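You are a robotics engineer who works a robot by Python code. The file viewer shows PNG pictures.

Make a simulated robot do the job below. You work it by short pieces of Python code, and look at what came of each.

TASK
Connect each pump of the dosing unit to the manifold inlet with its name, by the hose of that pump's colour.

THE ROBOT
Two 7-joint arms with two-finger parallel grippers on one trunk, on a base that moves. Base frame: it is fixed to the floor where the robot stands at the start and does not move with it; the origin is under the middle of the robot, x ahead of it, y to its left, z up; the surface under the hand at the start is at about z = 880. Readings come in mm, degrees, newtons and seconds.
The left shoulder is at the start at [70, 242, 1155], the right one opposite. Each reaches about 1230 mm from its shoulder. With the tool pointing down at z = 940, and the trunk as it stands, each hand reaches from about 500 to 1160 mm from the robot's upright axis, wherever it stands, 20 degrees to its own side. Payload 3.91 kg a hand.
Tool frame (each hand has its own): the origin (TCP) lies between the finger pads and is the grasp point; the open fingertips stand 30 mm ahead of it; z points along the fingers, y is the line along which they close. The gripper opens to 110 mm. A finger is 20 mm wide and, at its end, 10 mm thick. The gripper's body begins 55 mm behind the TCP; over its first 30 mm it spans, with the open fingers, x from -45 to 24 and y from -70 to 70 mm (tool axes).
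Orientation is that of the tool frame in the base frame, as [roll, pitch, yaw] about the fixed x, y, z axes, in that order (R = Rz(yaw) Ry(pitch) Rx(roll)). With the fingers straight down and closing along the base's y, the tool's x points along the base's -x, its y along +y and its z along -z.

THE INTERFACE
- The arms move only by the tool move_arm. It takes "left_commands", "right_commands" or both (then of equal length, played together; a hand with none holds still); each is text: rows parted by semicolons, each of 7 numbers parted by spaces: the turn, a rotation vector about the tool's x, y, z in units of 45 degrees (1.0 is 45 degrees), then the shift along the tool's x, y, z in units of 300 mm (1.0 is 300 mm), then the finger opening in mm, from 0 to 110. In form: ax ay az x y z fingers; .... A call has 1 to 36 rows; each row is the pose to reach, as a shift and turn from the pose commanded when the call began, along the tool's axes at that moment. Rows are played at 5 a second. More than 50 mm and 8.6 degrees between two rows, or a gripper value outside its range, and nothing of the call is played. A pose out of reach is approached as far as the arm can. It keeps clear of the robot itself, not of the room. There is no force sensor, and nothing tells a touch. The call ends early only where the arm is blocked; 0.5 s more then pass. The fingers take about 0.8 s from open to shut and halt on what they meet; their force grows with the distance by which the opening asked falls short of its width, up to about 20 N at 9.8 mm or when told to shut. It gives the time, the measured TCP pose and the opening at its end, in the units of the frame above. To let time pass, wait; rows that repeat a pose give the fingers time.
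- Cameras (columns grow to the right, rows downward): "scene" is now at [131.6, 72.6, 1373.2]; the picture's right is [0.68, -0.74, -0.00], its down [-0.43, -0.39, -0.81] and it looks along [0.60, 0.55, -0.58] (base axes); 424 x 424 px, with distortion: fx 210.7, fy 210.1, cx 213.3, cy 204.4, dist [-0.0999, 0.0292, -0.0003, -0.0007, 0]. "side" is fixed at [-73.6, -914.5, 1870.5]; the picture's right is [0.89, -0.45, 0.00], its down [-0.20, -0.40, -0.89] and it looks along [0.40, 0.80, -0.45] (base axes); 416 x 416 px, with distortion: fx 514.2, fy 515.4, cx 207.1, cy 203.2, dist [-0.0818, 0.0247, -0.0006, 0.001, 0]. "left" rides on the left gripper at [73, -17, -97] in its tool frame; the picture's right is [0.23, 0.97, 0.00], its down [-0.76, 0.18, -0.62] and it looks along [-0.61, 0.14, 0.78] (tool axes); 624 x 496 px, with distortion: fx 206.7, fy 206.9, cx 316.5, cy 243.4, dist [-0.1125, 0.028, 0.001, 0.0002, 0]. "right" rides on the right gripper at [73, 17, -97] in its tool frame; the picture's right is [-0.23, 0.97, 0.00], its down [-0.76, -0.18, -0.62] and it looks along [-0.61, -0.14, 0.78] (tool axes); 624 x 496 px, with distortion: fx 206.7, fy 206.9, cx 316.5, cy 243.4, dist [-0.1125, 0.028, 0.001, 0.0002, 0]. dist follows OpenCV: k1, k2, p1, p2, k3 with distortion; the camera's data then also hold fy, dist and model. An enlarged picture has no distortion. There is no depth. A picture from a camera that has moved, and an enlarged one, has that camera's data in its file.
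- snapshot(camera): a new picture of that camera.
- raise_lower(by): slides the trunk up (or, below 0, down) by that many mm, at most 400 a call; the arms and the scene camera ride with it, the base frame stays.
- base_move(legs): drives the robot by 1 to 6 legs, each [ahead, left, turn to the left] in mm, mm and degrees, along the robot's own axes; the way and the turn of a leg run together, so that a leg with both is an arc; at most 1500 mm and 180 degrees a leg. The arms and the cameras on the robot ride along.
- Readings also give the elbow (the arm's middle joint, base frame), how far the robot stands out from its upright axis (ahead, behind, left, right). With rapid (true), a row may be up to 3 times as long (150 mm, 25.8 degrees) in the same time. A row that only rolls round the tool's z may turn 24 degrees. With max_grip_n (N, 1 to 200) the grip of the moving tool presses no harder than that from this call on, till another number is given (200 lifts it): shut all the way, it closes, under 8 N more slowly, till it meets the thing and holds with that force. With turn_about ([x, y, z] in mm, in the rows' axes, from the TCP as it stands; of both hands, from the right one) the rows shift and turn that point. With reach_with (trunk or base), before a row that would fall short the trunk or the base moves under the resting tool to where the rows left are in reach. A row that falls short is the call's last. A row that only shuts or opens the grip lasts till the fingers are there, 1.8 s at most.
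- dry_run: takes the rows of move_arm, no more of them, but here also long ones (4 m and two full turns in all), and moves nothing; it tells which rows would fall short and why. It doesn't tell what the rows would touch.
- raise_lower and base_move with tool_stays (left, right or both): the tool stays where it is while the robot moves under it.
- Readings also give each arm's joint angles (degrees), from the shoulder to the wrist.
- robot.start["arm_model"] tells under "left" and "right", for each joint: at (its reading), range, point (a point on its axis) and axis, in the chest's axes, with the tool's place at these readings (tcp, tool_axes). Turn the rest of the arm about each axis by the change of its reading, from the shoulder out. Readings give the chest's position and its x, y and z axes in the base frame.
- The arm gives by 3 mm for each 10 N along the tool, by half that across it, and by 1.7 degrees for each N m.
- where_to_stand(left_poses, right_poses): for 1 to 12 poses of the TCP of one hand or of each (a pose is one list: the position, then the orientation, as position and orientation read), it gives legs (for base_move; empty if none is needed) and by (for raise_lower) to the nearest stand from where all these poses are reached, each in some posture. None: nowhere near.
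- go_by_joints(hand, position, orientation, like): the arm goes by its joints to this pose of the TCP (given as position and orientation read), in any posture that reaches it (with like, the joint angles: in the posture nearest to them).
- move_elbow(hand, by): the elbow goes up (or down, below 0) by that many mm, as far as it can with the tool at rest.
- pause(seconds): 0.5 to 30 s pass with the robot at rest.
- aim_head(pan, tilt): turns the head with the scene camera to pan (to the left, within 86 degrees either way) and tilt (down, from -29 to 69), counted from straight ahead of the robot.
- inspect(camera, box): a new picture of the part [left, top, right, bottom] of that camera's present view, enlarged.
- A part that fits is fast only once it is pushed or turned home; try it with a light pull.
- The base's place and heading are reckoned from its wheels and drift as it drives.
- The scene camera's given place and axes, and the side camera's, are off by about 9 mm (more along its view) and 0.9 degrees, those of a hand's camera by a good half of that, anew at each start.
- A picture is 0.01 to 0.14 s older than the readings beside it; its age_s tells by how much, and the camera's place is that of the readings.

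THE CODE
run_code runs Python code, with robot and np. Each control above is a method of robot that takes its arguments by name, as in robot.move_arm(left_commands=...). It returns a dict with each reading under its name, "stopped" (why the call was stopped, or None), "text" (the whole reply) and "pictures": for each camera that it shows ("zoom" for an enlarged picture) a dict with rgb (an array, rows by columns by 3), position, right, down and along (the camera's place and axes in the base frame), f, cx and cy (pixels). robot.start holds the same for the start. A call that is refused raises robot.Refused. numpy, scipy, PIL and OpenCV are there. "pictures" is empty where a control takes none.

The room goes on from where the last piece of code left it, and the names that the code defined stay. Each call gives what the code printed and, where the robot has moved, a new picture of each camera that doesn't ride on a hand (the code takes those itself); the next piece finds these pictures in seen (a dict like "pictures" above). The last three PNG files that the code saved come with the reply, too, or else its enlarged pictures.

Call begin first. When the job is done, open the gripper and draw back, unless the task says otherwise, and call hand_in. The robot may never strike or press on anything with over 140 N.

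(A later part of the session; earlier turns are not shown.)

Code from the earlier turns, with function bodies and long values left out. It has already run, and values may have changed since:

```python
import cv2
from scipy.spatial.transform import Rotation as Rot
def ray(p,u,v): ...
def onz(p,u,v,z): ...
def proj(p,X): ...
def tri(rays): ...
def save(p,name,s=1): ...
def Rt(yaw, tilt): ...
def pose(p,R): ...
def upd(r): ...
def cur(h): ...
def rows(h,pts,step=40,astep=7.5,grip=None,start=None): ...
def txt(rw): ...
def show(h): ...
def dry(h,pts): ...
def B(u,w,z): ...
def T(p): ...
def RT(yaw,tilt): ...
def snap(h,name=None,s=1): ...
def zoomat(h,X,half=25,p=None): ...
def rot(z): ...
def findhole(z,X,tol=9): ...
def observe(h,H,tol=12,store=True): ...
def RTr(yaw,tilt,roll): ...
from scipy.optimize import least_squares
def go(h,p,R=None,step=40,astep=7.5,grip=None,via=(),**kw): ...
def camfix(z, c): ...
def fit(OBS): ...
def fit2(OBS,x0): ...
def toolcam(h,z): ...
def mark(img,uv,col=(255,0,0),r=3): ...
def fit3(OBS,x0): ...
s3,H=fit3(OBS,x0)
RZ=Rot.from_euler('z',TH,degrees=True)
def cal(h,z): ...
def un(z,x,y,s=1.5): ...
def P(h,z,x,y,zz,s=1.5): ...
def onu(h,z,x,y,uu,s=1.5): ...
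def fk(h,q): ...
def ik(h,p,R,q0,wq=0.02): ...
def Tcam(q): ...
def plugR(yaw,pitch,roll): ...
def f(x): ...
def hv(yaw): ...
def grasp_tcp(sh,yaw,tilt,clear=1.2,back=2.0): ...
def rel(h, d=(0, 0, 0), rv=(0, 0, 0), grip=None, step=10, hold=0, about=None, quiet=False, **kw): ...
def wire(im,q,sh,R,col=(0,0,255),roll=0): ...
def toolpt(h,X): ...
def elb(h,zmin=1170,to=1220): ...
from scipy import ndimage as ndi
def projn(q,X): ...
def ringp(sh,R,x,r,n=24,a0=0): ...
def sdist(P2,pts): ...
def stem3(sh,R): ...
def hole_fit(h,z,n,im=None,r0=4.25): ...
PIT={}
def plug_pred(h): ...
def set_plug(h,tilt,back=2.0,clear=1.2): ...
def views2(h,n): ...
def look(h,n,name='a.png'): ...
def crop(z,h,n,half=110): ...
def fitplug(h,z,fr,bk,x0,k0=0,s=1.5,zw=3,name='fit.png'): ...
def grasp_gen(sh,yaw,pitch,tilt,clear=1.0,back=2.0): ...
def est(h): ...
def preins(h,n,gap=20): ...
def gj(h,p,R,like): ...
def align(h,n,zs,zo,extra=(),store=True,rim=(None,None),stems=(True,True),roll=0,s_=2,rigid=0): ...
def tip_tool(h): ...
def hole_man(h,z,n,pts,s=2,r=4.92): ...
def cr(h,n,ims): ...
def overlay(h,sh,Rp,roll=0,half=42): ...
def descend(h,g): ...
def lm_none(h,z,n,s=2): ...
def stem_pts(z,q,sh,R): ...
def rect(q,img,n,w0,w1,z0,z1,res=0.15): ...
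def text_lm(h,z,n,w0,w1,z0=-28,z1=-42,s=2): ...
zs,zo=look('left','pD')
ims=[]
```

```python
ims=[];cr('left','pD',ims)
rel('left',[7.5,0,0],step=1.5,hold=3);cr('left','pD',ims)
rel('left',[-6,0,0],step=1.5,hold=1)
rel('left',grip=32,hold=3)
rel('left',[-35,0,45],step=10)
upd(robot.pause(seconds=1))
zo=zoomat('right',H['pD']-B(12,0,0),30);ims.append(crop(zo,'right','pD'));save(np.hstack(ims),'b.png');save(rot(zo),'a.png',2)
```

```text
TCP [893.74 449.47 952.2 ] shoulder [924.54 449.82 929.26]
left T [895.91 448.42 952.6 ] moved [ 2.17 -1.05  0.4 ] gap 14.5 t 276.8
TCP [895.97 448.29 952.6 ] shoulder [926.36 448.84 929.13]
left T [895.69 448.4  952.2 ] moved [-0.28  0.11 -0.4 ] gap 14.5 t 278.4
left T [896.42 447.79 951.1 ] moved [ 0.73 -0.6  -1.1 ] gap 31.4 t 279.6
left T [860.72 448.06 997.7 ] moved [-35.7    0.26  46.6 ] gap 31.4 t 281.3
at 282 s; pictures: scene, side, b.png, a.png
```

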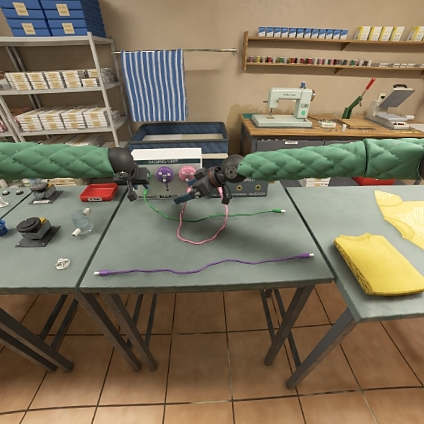

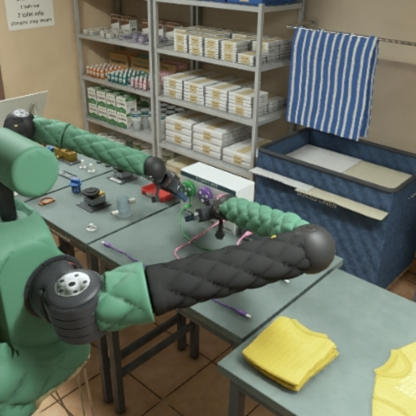

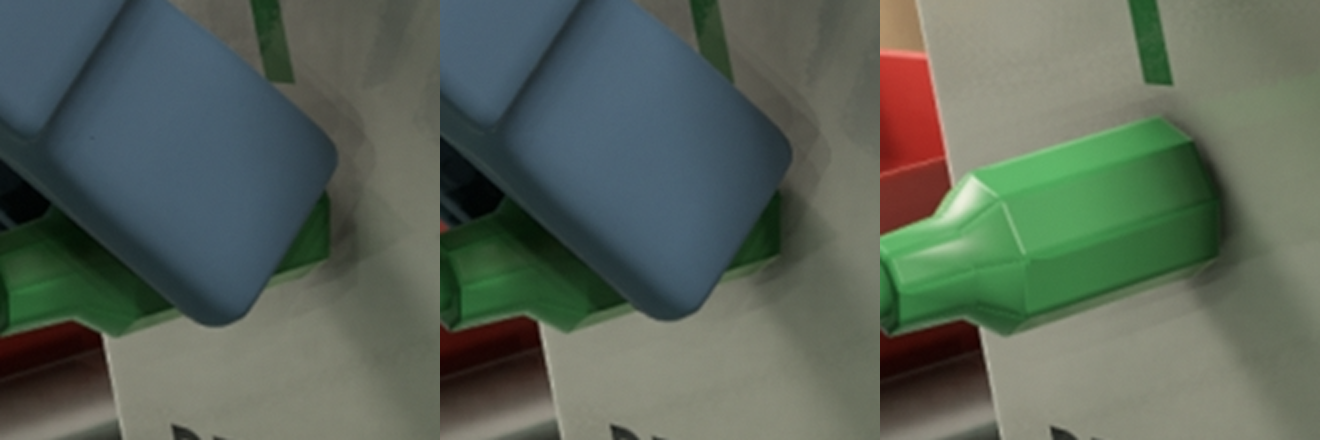

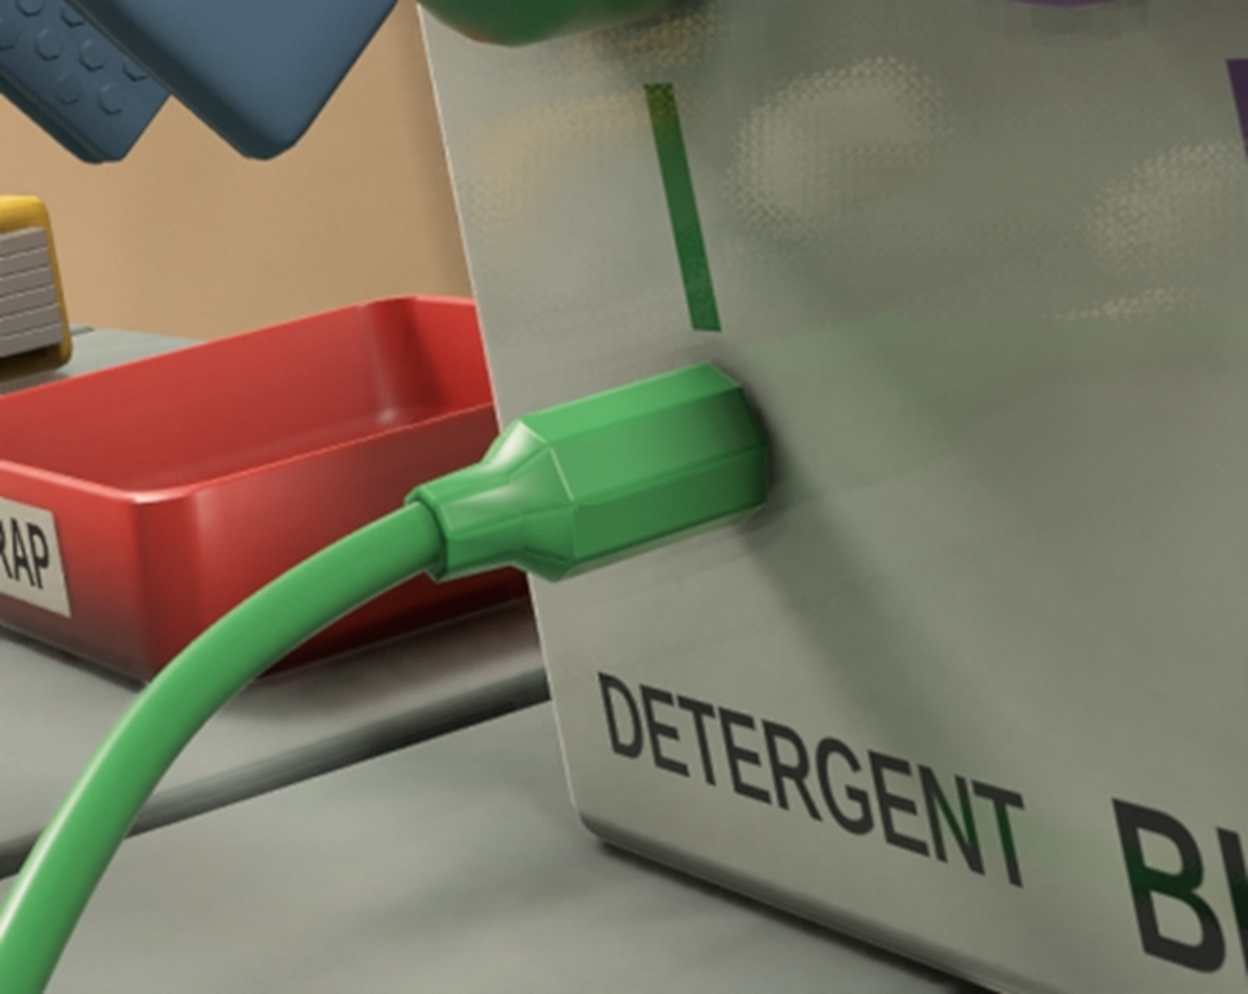

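```python
def seat(h,z,n,lm,pts,roll=0,s=2):
    q,_=hole_man(h,z,n,lm,s);X=T(H[n])
    def f(x):
        sh=X+[x[0],0,x[4]];R=plugR(*x[1:4]);o=[]
        for xx,k,uv in pts:
            a=np.radians(45*k);o+=list(projn(q,sh+R.apply([xx,8*np.cos(a),8*np.sin(a)]))[0]-un(z,*uv,s))
        return o+[x[1]/2,x[4]]
    r=least_squares(f,[0,0,0,roll,0]);print(n,'gap to face',round(0.8-r.x[0],2),'yaw pitch roll dz',r.x[1:],'res',np.std(r.fun).round(2))
seat('right',zo,'pD',{(0.8,2.65,10.9):(692,329),(0.8,-2.65,10.9):(721,331)},[(0,2,(709,362)),(0,3,(741,388)),(0,4,(766,446)),(0,5,(767,499)),(-22,2,(524,417)),(-22,3,(550,445)),(-22,4,(576,506)),(-22,5,(574,560)),(-22,6,(554,580))])
go('left',B(760,500,1080),RT(0,35));elb('left')
go('right',B(770,120,1070),RT(30,40),step=25);elb('right')
go('right',B(790,-60,1040),RT(-40,25),step=25,grip=36);elb('right')
go('right',B(800,-60,985),RT(-85,25),step=20);elb('right')
upd(robot.pause(seconds=0.7))
sc=robot.inspect(camera='scene',box=[80,150,340,300])['pictures']['zoom'];save(sc,'c.png',2);snap('right','b.png')
```

```text
right landmark shift mm [ 0.87 -0.21]
pD gap to face 0.37 yaw pitch roll dz [ 0.47  0.4  -0.34  0.02] res 1.03
left T [ 758.11  499.64 1080.9 ] err [-1.89 -0.36  0.9 ] gap 31.4 j [ 122.   62. -120.  123.   69.  -65.   68.] t 283.5
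elbow [ 343.  899. 1306.] [ 122.   62. -120.  123.   69.  -65.   68.]
right T [ 772.38  120.94 1070.9 ] err [2.38 0.94 0.9 ] gap 110.0 j [ 119.   40. -118.  118.   71.  -45.   58.] t 285.9
elbow [ 449. -374. 1366.] [ 119.   40. -118.  118.   71.  -45.   58.]
right T [ 789.75  -59.08 1039.8 ] err [-0.25  0.92 -0.2 ] gap 35.7 j [ 121.   42. -124.  111.   82.  -76.  105.] t 288.4
elbow [ 431. -394. 1366.] [ 121.   42. -124.  111.   82.  -76.  105.]
right T [800.37 -60.18 983.3 ] err [ 0.37 -0.18 -1.7 ] gap 35.7 j [ 115.   35. -125.  102.   91.  -87.  143.] t 290.8
elbow [ 484. -337. 1348.] [ 115.   35. -125.  102.   91.  -87.  143.]
at 292 s; pictures: scene, side, c.png, b.png
```

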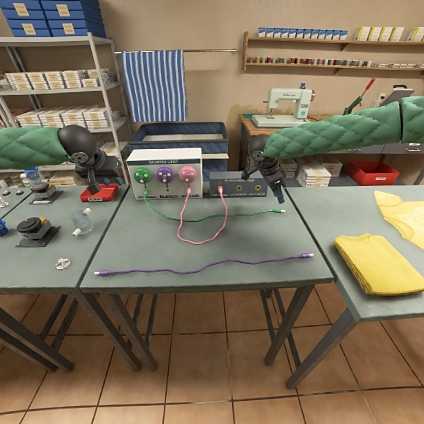

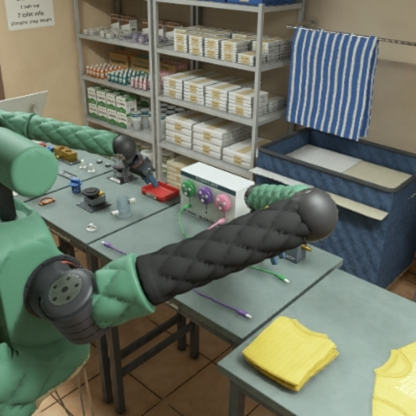

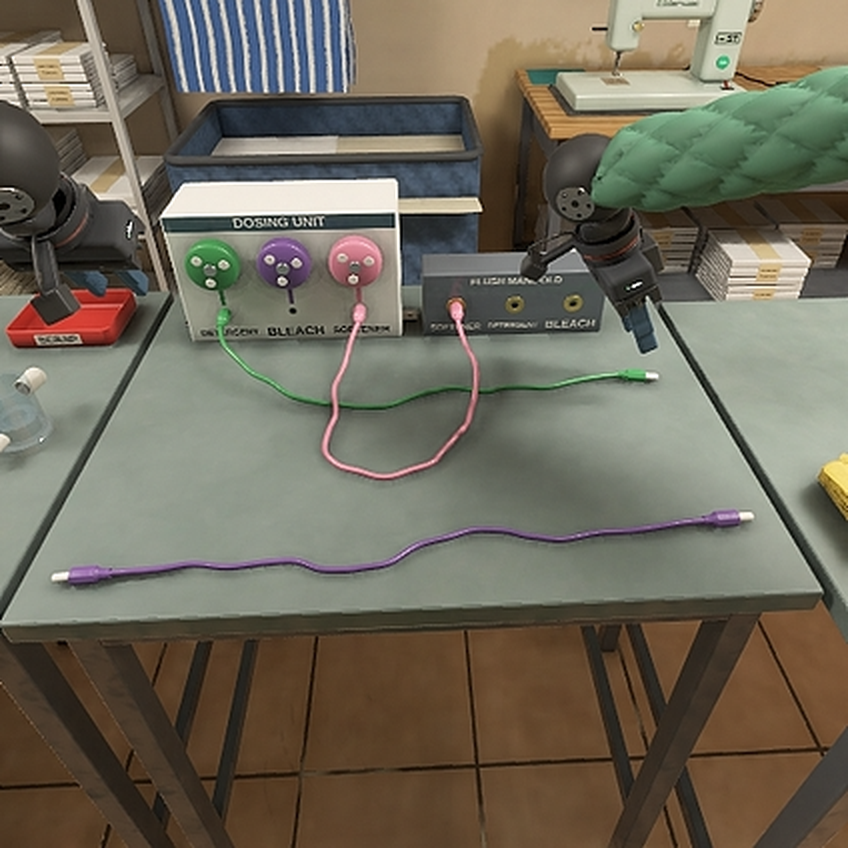

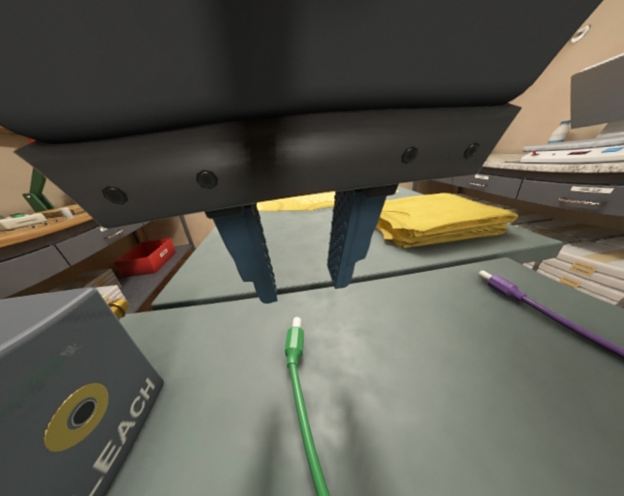

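```python
pf=snap('right');X=P('right',pf,296,329,888,s=1);X2=P('right',pf,292,362,888,s=1);yw=np.degrees(np.arctan2(*(X-X2)[1::-1]));print(X,yw)
g=grasp_tcp(X-hv(yw)*6,-90,25)
go('right',B(*(g+[0,0,30])),RT(-90,25),step=15)
upd(robot.pause(seconds=0.7));est('right')
z=zoomat('right',B(*(X+[0,12,4])),42);save(rot(z),'a.png',1.5)
```

```text
[814.75 -95.99 888.  ] -99.37261265578421
right T [815.92 -66.82 944.5 ] err [ 0.2  -0.48  1.88] gap 35.7 j [ 112.   34. -126.   98.   91.  -85.  147.] t 292.7
read [816.05 -66.76 944.3 ] cam [817.78 -66.95 942.89]
at 293 s; pictures: scene, side, a.png
```

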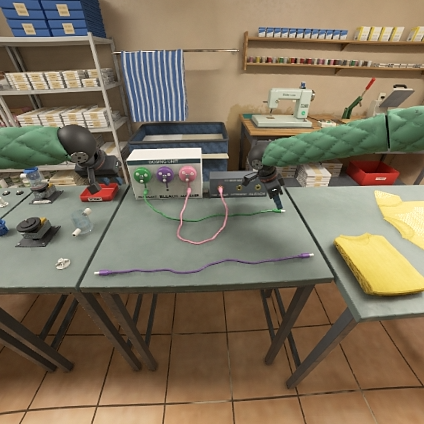

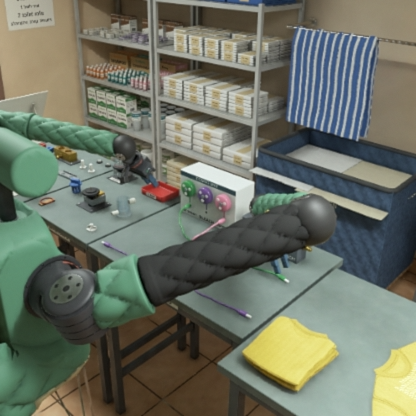

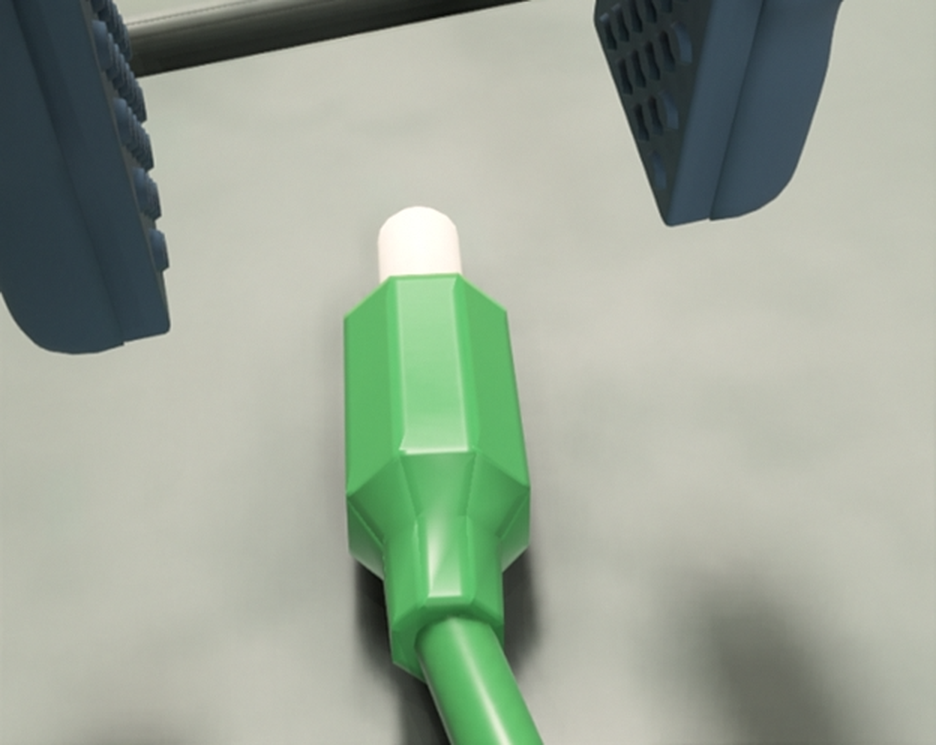

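```python
pg=fitplug('right',z,[None,(344,318),(389,276),(458,274),(507,312),None],[(349,553),(347,494),(400,451),(477,450),(529,487),(529,546)],[815,-90,888,-99,0,-22],k0=0)
g,Rg,PIT['right']=grasp_gen(np.r_[pg[:2],888],pg[3],0,25,back=2.5);print(g)
go('right',B(*(g+[0,0,22])),RZ*Rg,step=12);upd(robot.pause(seconds=0.5))
descend('right',g)
rel('right',grip=0,hold=5);est('right')
rel('right',[0,0,35],step=8)
z=zoomat('right',toolpt('right',PIT['right'][0]),42)
im=z['rgb'].copy();wire(im,toolcam('right',z),*PIT['right'],roll=pg[5]);save(im[::-1,::-1].copy(),'b.png',1.5)
```

```text
plug [816.05 -92.76 887.49 -98.65  -1.03 -16.53] res 0.8673883664364136
[819.7  -68.79 912.42]
right T [818.18 -68.76 933.8 ] err [-1.52  0.03 -0.62] gap 35.7 j [ 111.   33. -126.   95.   94.  -87.  153.] t 294.4
read [818.62 -68.72 933.5 ] cam [821.24 -69.78 934.08]
right T [819.55 -68.54 918.4 ] moved [  0.93   0.18 -15.1 ] gap 35.7 t 295.9
read [819.56 -68.22 918.3 ] cam [820.75 -69.38 917.28]
right T [817.9 -67.8 912.1] moved [-1.66  0.43 -6.2 ] gap 35.7 t 297.9
read [817.9 -67.8 912.3] cam [820.83 -68.34 913.48]
left over [ 0.33 -0.73 -0.47]
right T [818.09 -67.87 911.9 ] moved [ 0.19 -0.07 -0.4 ] gap 14.8 t 300.2
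read [818.09 -67.87 911.9 ] cam [820.24 -68.18 913.19]
right T [818.66 -67.23 947.2 ] moved [ 0.57  0.64 35.3 ] gap 14.8 t 301.8
at 302 s; pictures: scene, side, fit.png, b.png
```

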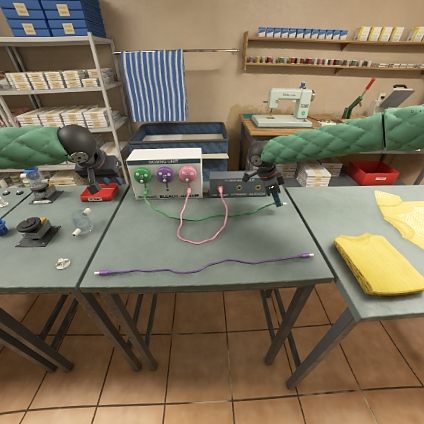

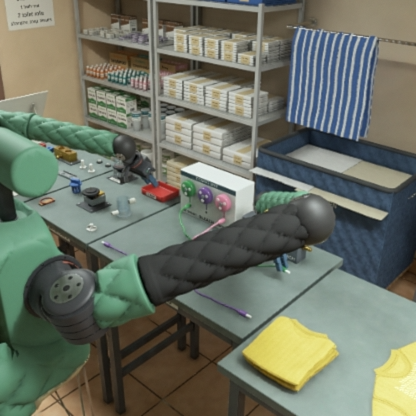

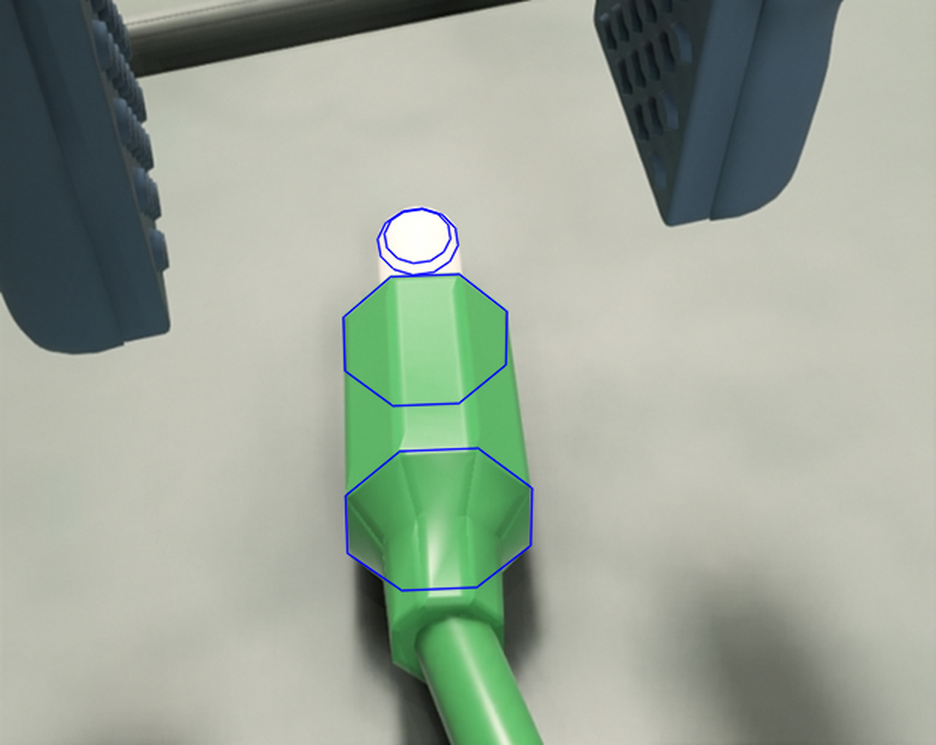

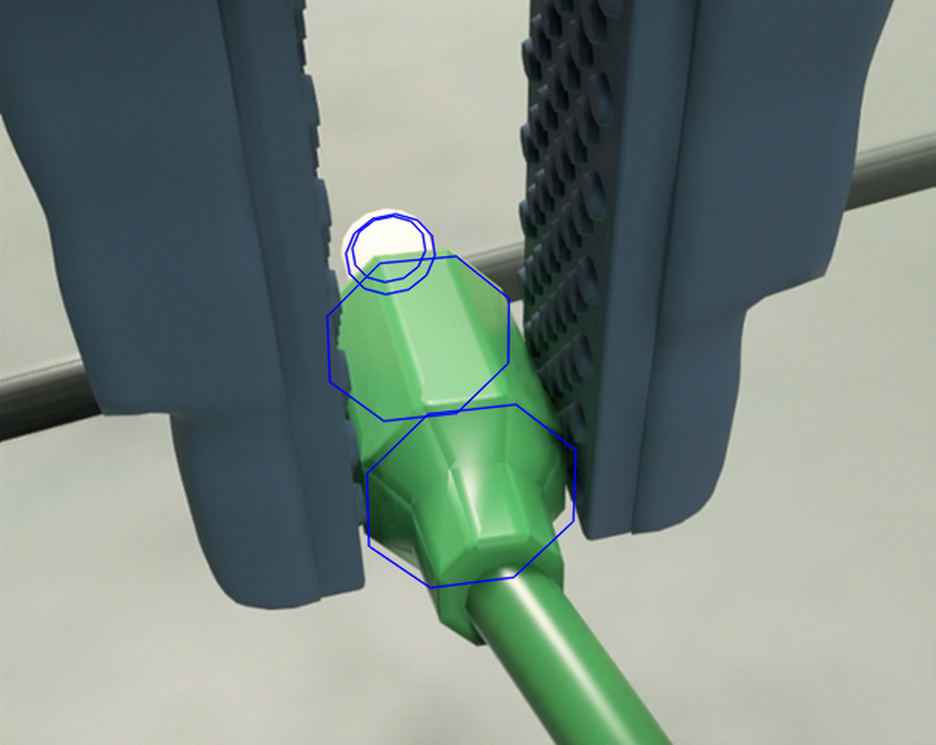

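```python
p,R=preins('right','mD',20);print(T(p))
go('right',p,R,via=[(B(822,-35,958),RT(-50,25)),(B(835,20,958),RT(-10,25))],step=15,astep=5);elb('right')
go('left',B(770,380,1060),RT(-45,45),grip=110,step=25);elb('left')
go('left',B(798,255,1003),RT(-73,57),step=20);elb('left')
zs,zo=views2('right','mD');save(rot(zs),'a.png',2);save(rot(zo),'b.png',2)
```

```text
[863.52  59.17 954.14]
right T [861.39  59.38 954.6 ] err [-2.13  0.21  0.46] gap 14.8 j [ 111.   33. -122.  102.   77.  -56.   72.] t 306.9
elbow [ 504. -325. 1317.] [ 111.   33. -122.  102.   77.  -56.   72.]
left T [ 770.06  380.57 1059.7 ] err [ 0.06  0.57 -0.3 ] gap 109.9 j [ 116.   58. -118.  121.   80.  -36.   25.] t 308.8
elbow [ 378.  881. 1293.] [ 116.   58. -118.  121.   80.  -36.   25.]
left T [ 798.29  252.31 1002.4 ] err [ 0.29 -2.69 -0.6 ] gap 109.9 j [  95.   50. -103.  110.  113.  -26.  -28.] t 310.8
elbow [ 474.  820. 1196.] [  95.   50. -103.  110.  113.  -26.  -28.]
at 311 s; pictures: scene, side, a.png, b.png
```

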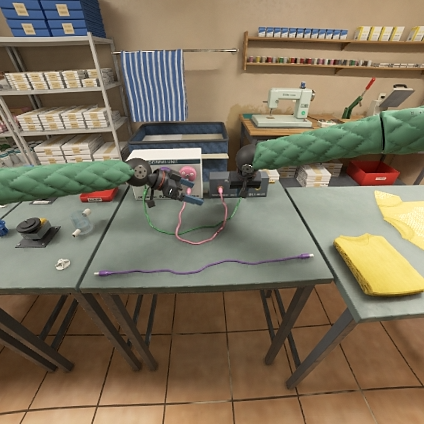

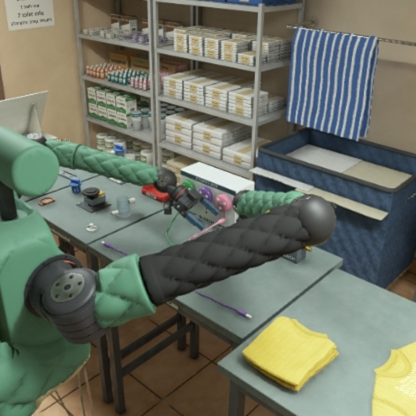

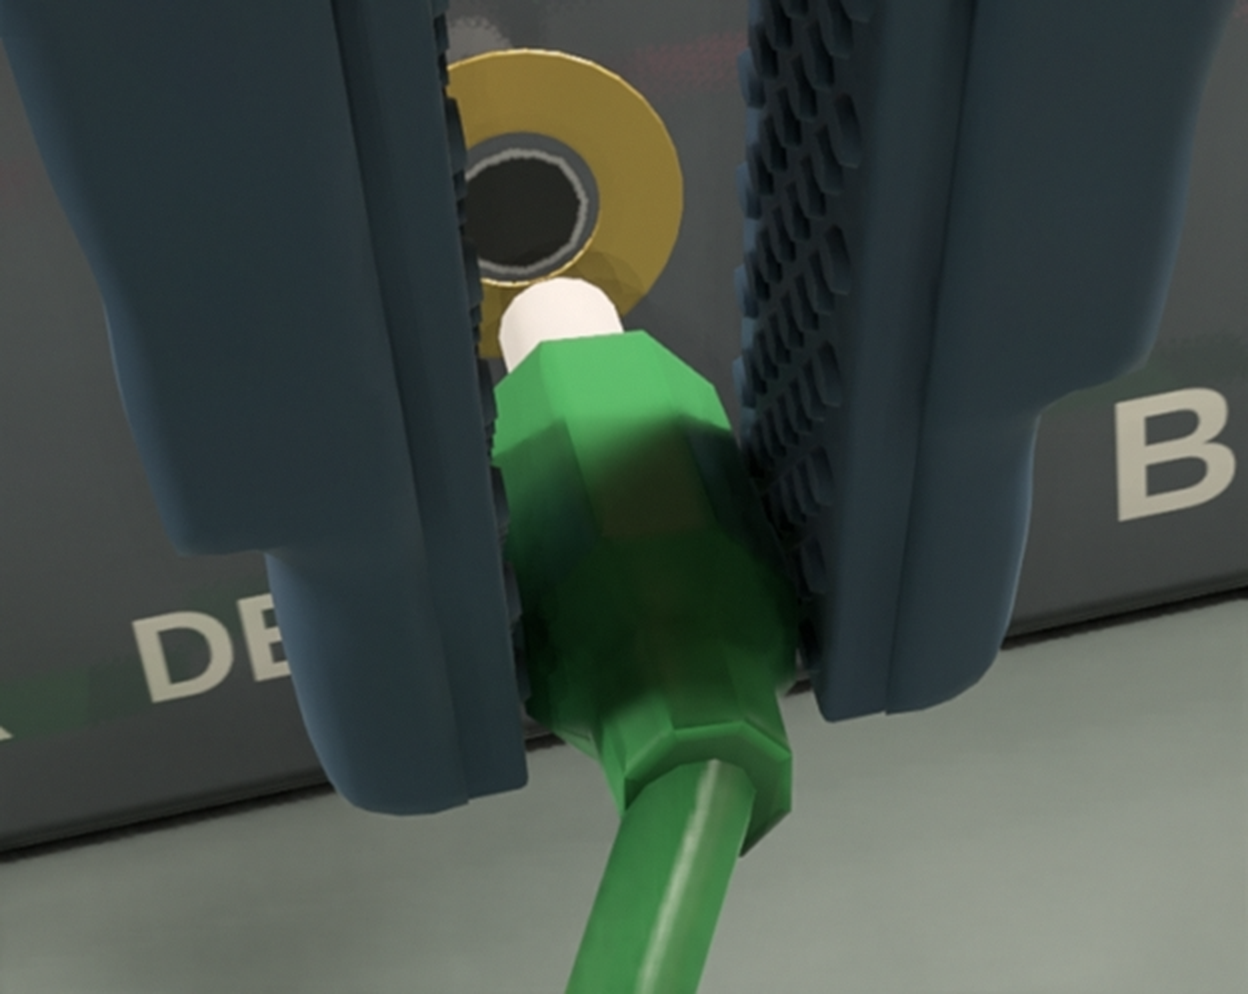

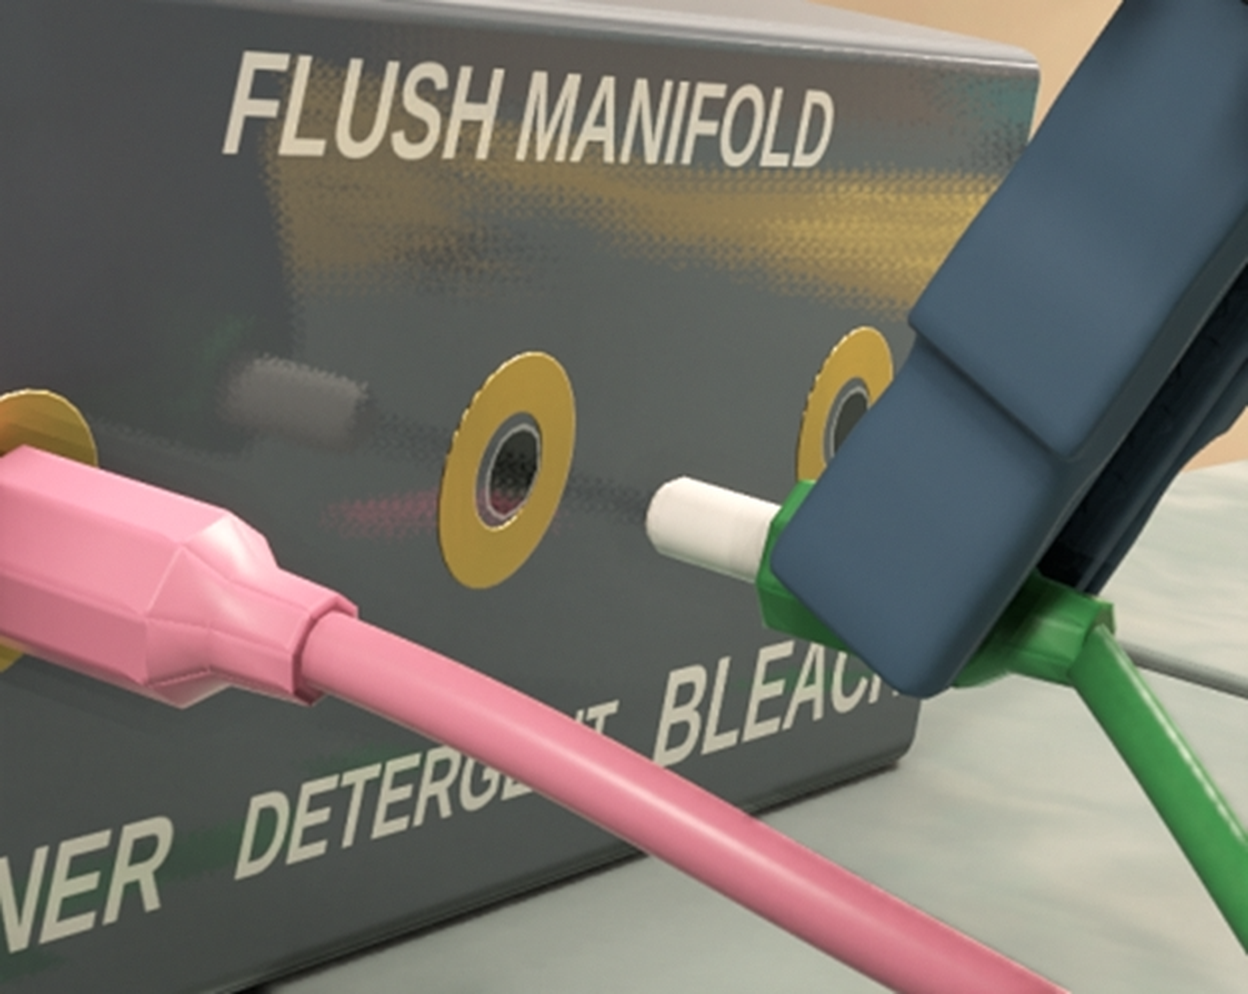

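```python
MAN={}
d,an=align('right','mD',zs,zo,roll=-16.5,extra=[(0,0,2,(541,341)),(0,0,3,(644,330)),(0,0,4,(713,385)),(0,-22,2,(607,537)),(0,-22,3,(718,529)),(1,0,0,(757,582)),(1,0,7,(766,622)),(1,0,2,(800,481))])
```

```text
right hole n 37 inl 36 shift mm [-0.15  0.26] r 4.49
left hole n 48 inl 38 shift mm [-0.67  0.86] r 4.07
tip to hole [18.6  -0.01 -0.24] yaw,pitch,roll [ 0.05  0.53 -0.44] pred diff [ 2.98 -0.02 -0.66] pred ang -0.21 0.2
PIT [-14.38  -0.21  35.06]
at 311 s; pictures: fit.png
```

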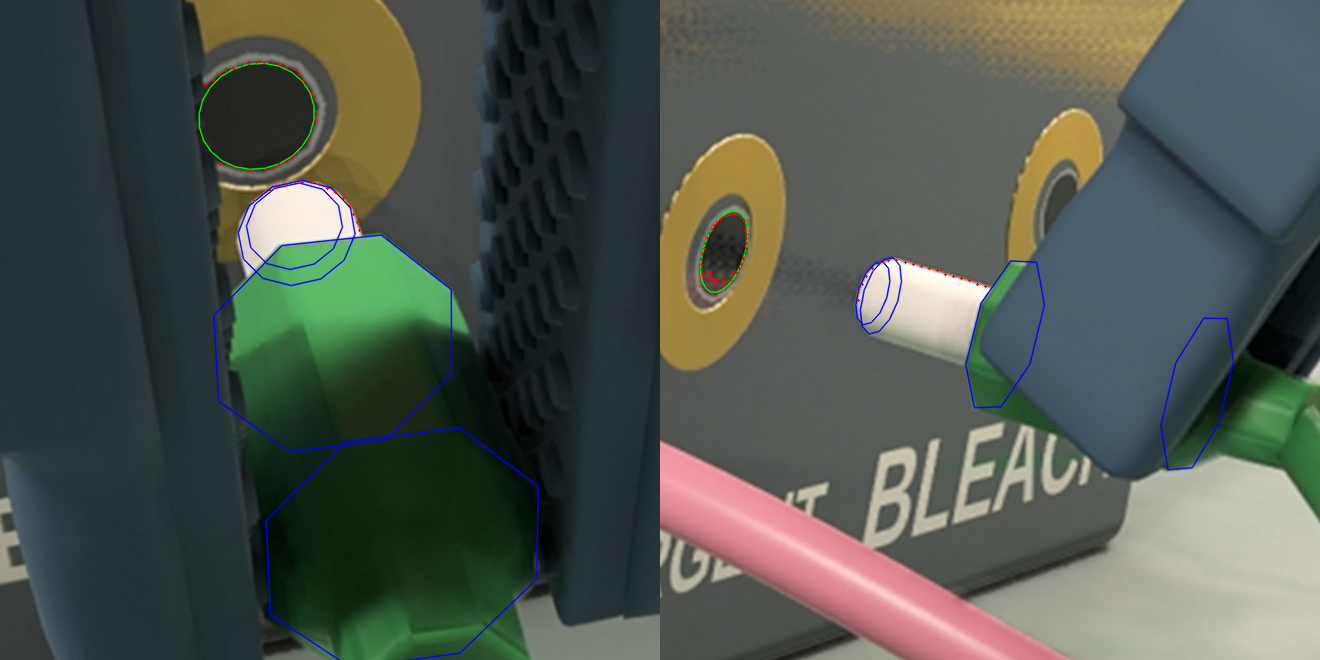

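```python
rel('right',[12.5,0,-0.4],step=3)
zs,zo=views2('right','mD')
d,an=align('right','mD',zs,zo,roll=-16.5,rigid=2,store=False)
```

```text
right T [874.7   59.17 954.1 ] moved [12.85 -0.03 -0.7 ] gap 14.8 t 312.7
Traceback (most recent call last):
  File "code43", line 11, in align
    q,hp=hole_fit(hh,z,n,r0=4.35) if rim[i] is None else hole_man(hh,z,n,rim[i],s_)
         ~~~~~~~~^^^^^^^^^^^^^^^^
  File "code27", line 23, in hole_fit
    s=least_squares(lambda o:np.r_[sdist(c+(ring-c)*o[2]+o[:2],pts),(o[2]-1)*30],[*off,1],loss='cauchy' if it else 'soft_l1',f_scale=1);off=s.x[:2]
  File "code27", line 23, in <lambda>
    s=least_squares(lambda o:np.r_[sdist(c+(ring-c)*o[2]+o[:2],pts),(o[2]-1)*30],[*off,1],loss='cauchy' if it else 'soft_l1',f_scale=1);off=s.x[:2]
                                   ~~~~~^^^^^^^^^^^^^^^^^^^^^^^^^^^
  File "code27", line 10, in sdist
    eq=ConvexHull(P2).equations;return (pts@eq[:,:2].T+eq[:,2]).max(1)
                                        ~~~^~~~~~~~~~~
ValueError: matmul: Input operand 1 has a mismatch in its core dimension 0, with gufunc signature (n?,k),(k,m?)->(n?,m?) (size 2 is different from 0)
at 313 s; pictures: scene, side, 590_zoom.png, 592_zoom.png
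```

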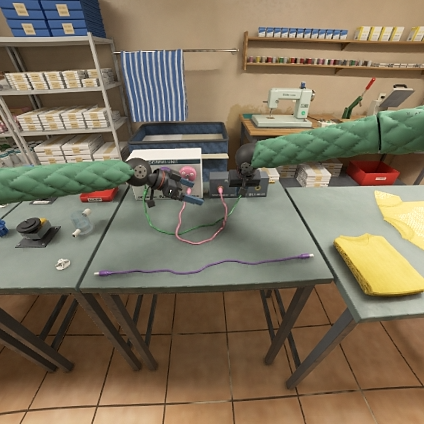

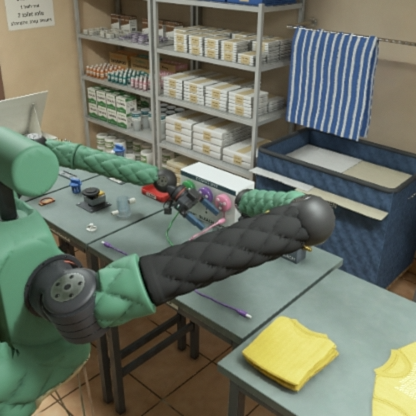

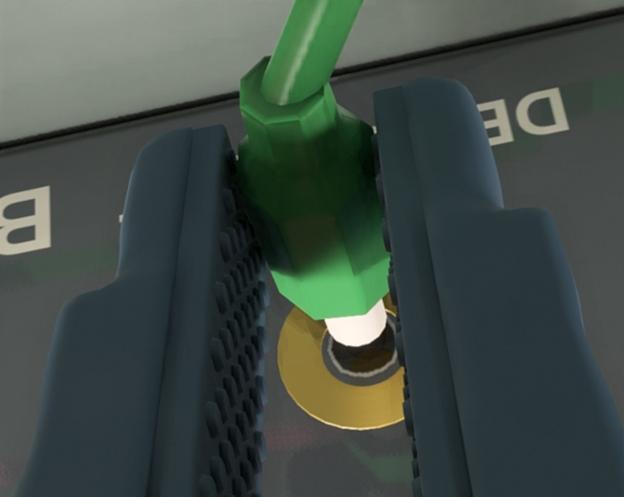

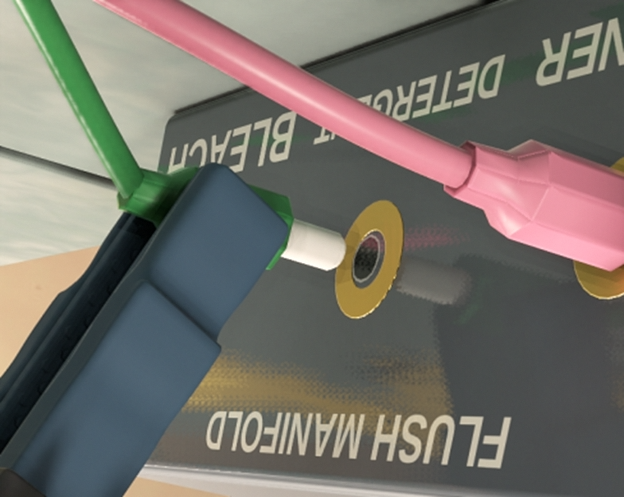

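```python
_hf=hole_fit
def brass_fit(h,z,n):
    q=Tcam(cal(h,z));X=T(H[n])+[0.6,0,0];rgb=cv2.GaussianBlur(z['rgb'].astype(np.float32),(0,0),.8)
    yel=(rgb[...,0]+rgb[...,1])/2-rgb[...,2];blue=rgb[...,2]-rgb[...,0];grn=rgb[...,1]-rgb[...,0]
    ring=projn(q,ringp(X,Rot.identity(),0,13,96));c=projn(q,X)[0];off=np.zeros(2);sc=1
    for it in range(3):
        pts=[]
        for v in ring-c:
            t=np.linspace(0.6,1.4,100);xy=(c+off+t[:,None]*v).T[::-1];pr=ndi.map_coordinates(yel,xy,order=1)
            ins=np.nonzero((pr>45)&(ndi.map_coordinates(grn,xy,order=1)<8))[0]
            if len(ins)<8 or ins[-1]>90: continue
            k=ins[-1];o=xy[:,k+7:k+8]
            if ndi.map_coordinates(blue,o,order=1)[0]>12 or abs(ndi.map_coordinates(grn,o,order=1)[0])>14 or ndi.map_coordinates(rgb[...,2],o,order=1)[0]>150: continue
            pts.append(c+off+v*t[k])
        pts=np.array(pts)
        s=least_squares(lambda o:np.r_[sdist(c+(ring-c)*o[2]+o[:2],pts),(o[2]-1)*30],[*off,sc],loss='cauchy' if it else 'soft_l1',f_scale=1);off=s.x[:2];sc=s.x[2]
    d=(X-q['position'])@q['along'];print(h,'brass n',len(pts),'inl',(abs(s.fun[:-1])<1.2).sum(),'shift mm',off*d/q['f'],'r',round(13*sc,2))
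    q['position']=q['position']-(off[0]*q['right']+off[1]*q['down'])*d/q['f'];return q,pts
def hole_fit(h,z,n,im=None,r0=4.35): return brass_fit(h,z,n) if n[0]=='m' else _hf(h,z,n,r0=r0)
d,an=align('right','mD',zs,zo,roll=-16.5,rigid=2,store=False)
```

```text
right brass n 43 inl 40 shift mm [ 1.71 -0.3 ] r 12.56
left brass n 87 inl 87 shift mm [-0.51  0.66] r 12.49
tip to hole [ 7.36 -0.08 -0.56] yaw,pitch,roll [ 0.13  0.43 -0.42] pred diff [-2.11  0.33  1.57] pred ang -0.07 0.44
at 313 s; pictures: fit.png
```

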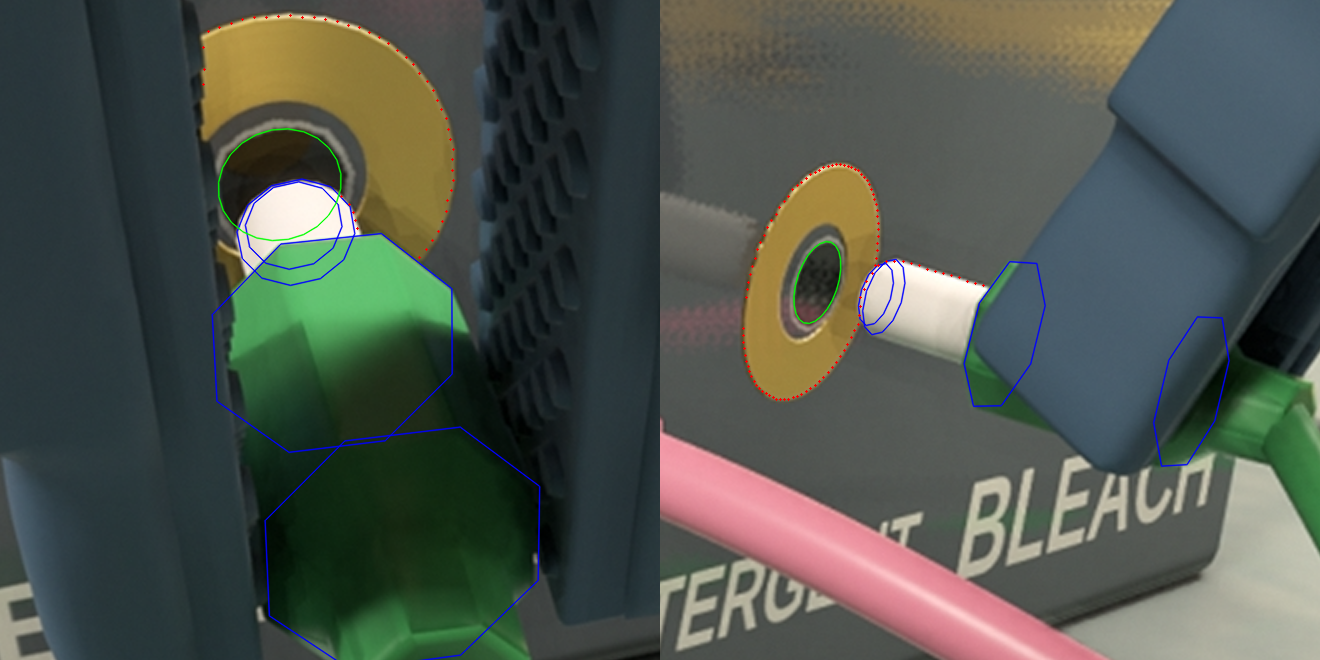

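```python
rel('right',[5.5,-0.4,-0.5],step=2)
zs,zo=look('right','mD');save(np.hstack([crop(zs,'right','mD'),crop(zo,'left','mD')]),'b.png',1.4)
```

```text
right T [878.95  57.96 954.6 ] moved [ 4.38 -1.15  0.4 ] gap 14.8 t 314.1
TCP [878.86  58.   954.5 ] shoulder [906.8   57.76 928.89]
at 315 s; pictures: scene, side, a.png, b.png
```

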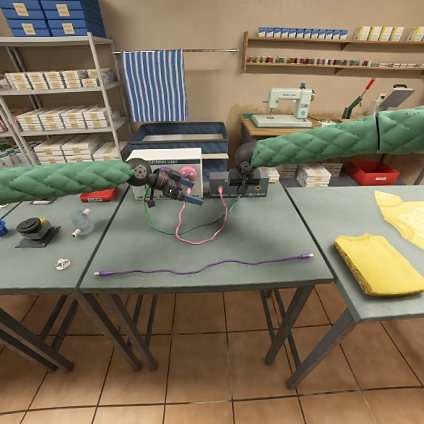

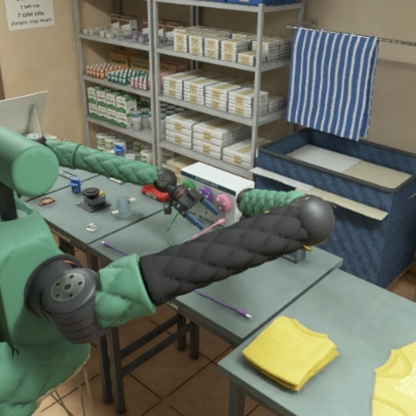

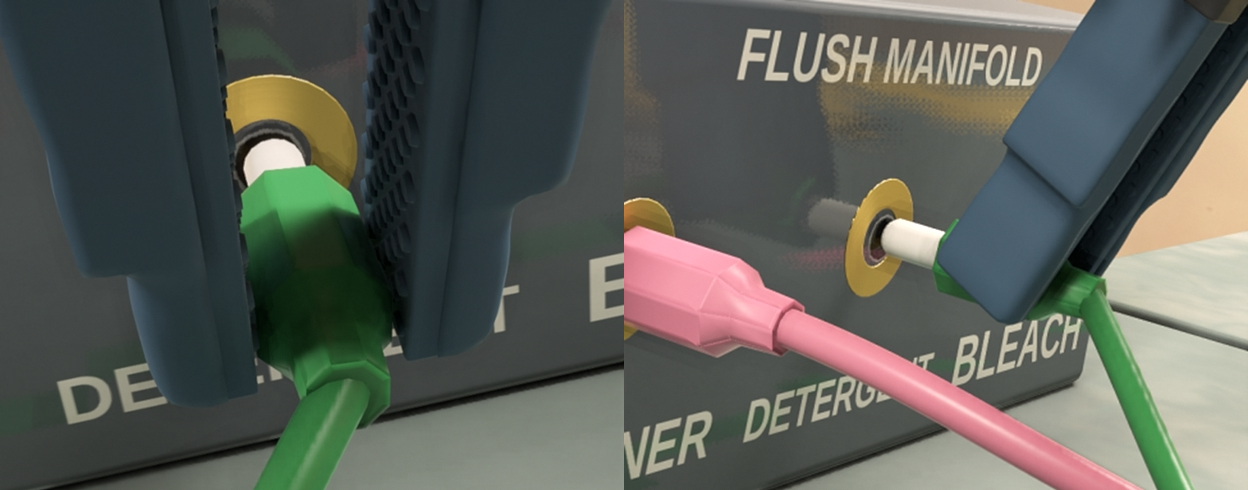

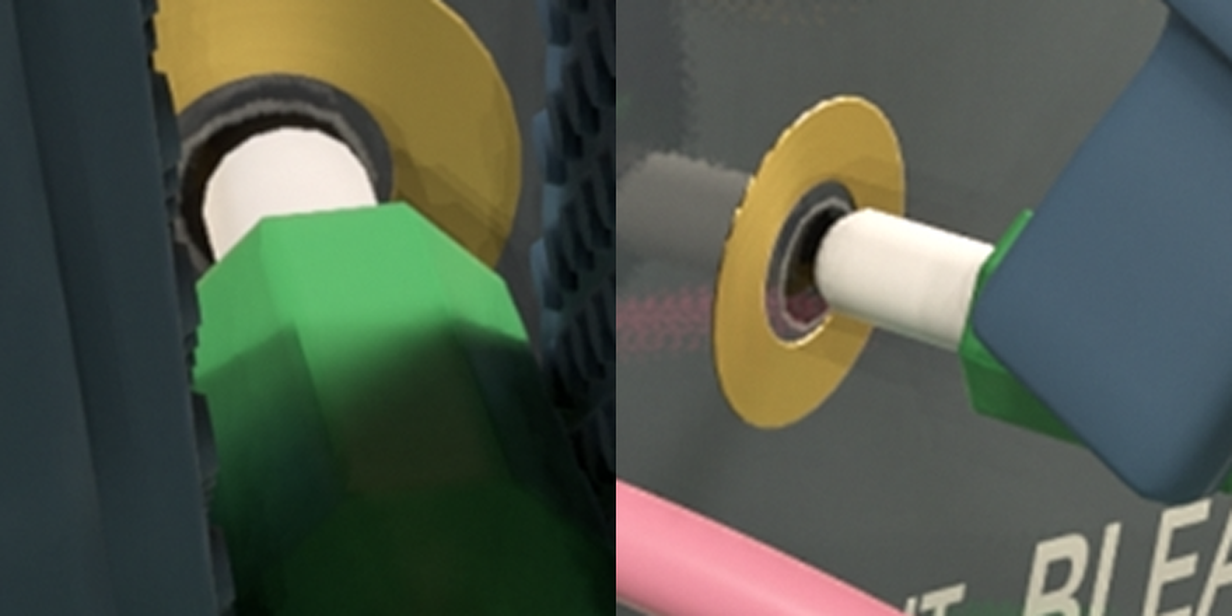

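```python
rel('right',[1,0.3,-0.7],step=2)
rel('right',[9.5,0,0],step=1.5)
zs,zo=look('right','mD')
```

```text
right T [881.59  57.58 953.7 ] moved [ 2.74 -0.41 -0.8 ] gap 14.8 t 315.1
right T [889.37  59.41 953.9 ] moved [7.78 1.82 0.2 ] gap 14.8 t 316.8
TCP [889.41  59.5  953.9 ] shoulder [917.3   59.48 928.25]
at 317 s; pictures: scene, side, a.png
```

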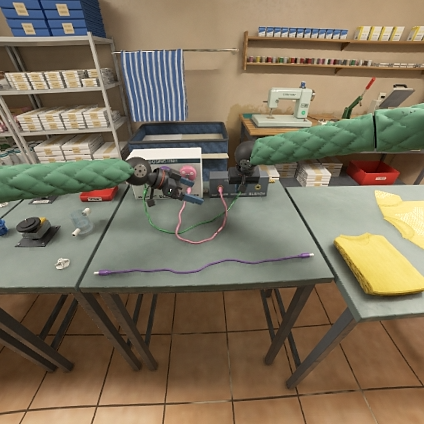

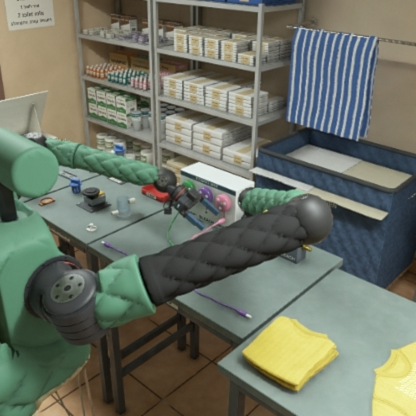

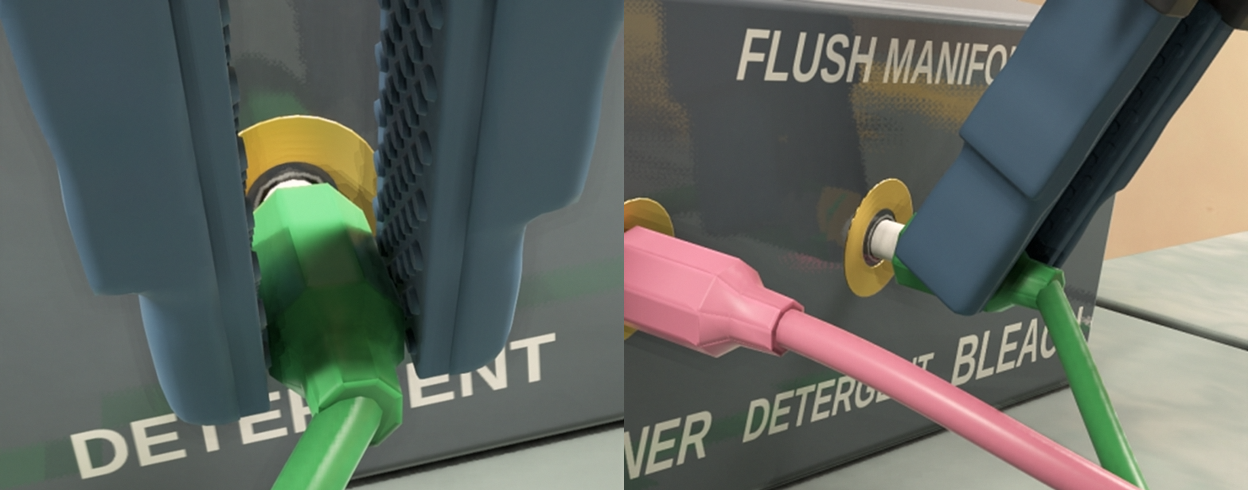

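```python
ims=[]
rel('right',[12,0,0],step=1.5,hold=3);cr('right','mD',ims)
rel('right',[3,0,0],step=1,hold=3);cr('right','mD',ims)
rel('right',[-9.5,0,0],step=1.5,hold=3);cr('right','mD',ims)
save(np.hstack(ims),'b.png')
```

```text
right T [899.04  58.36 954.5 ] moved [ 9.63 -1.14  0.6 ] gap 14.8 t 319.6
TCP [899.04  58.36 954.5 ] shoulder [926.75  58.33 928.65]
right T [899.41  58.21 954.7 ] moved [ 0.37 -0.14  0.2 ] gap 14.8 t 321.4
TCP [899.41  58.21 954.7 ] shoulder [926.86  58.13 928.56]
right T [899.09  59.3  953.5 ] moved [-0.33  1.09 -1.2 ] gap 14.8 t 324.0
TCP [899.09  59.3  953.5 ] shoulder [927.02  59.23 927.89]
at 325 s; pictures: scene, side, a.png, b.png
```

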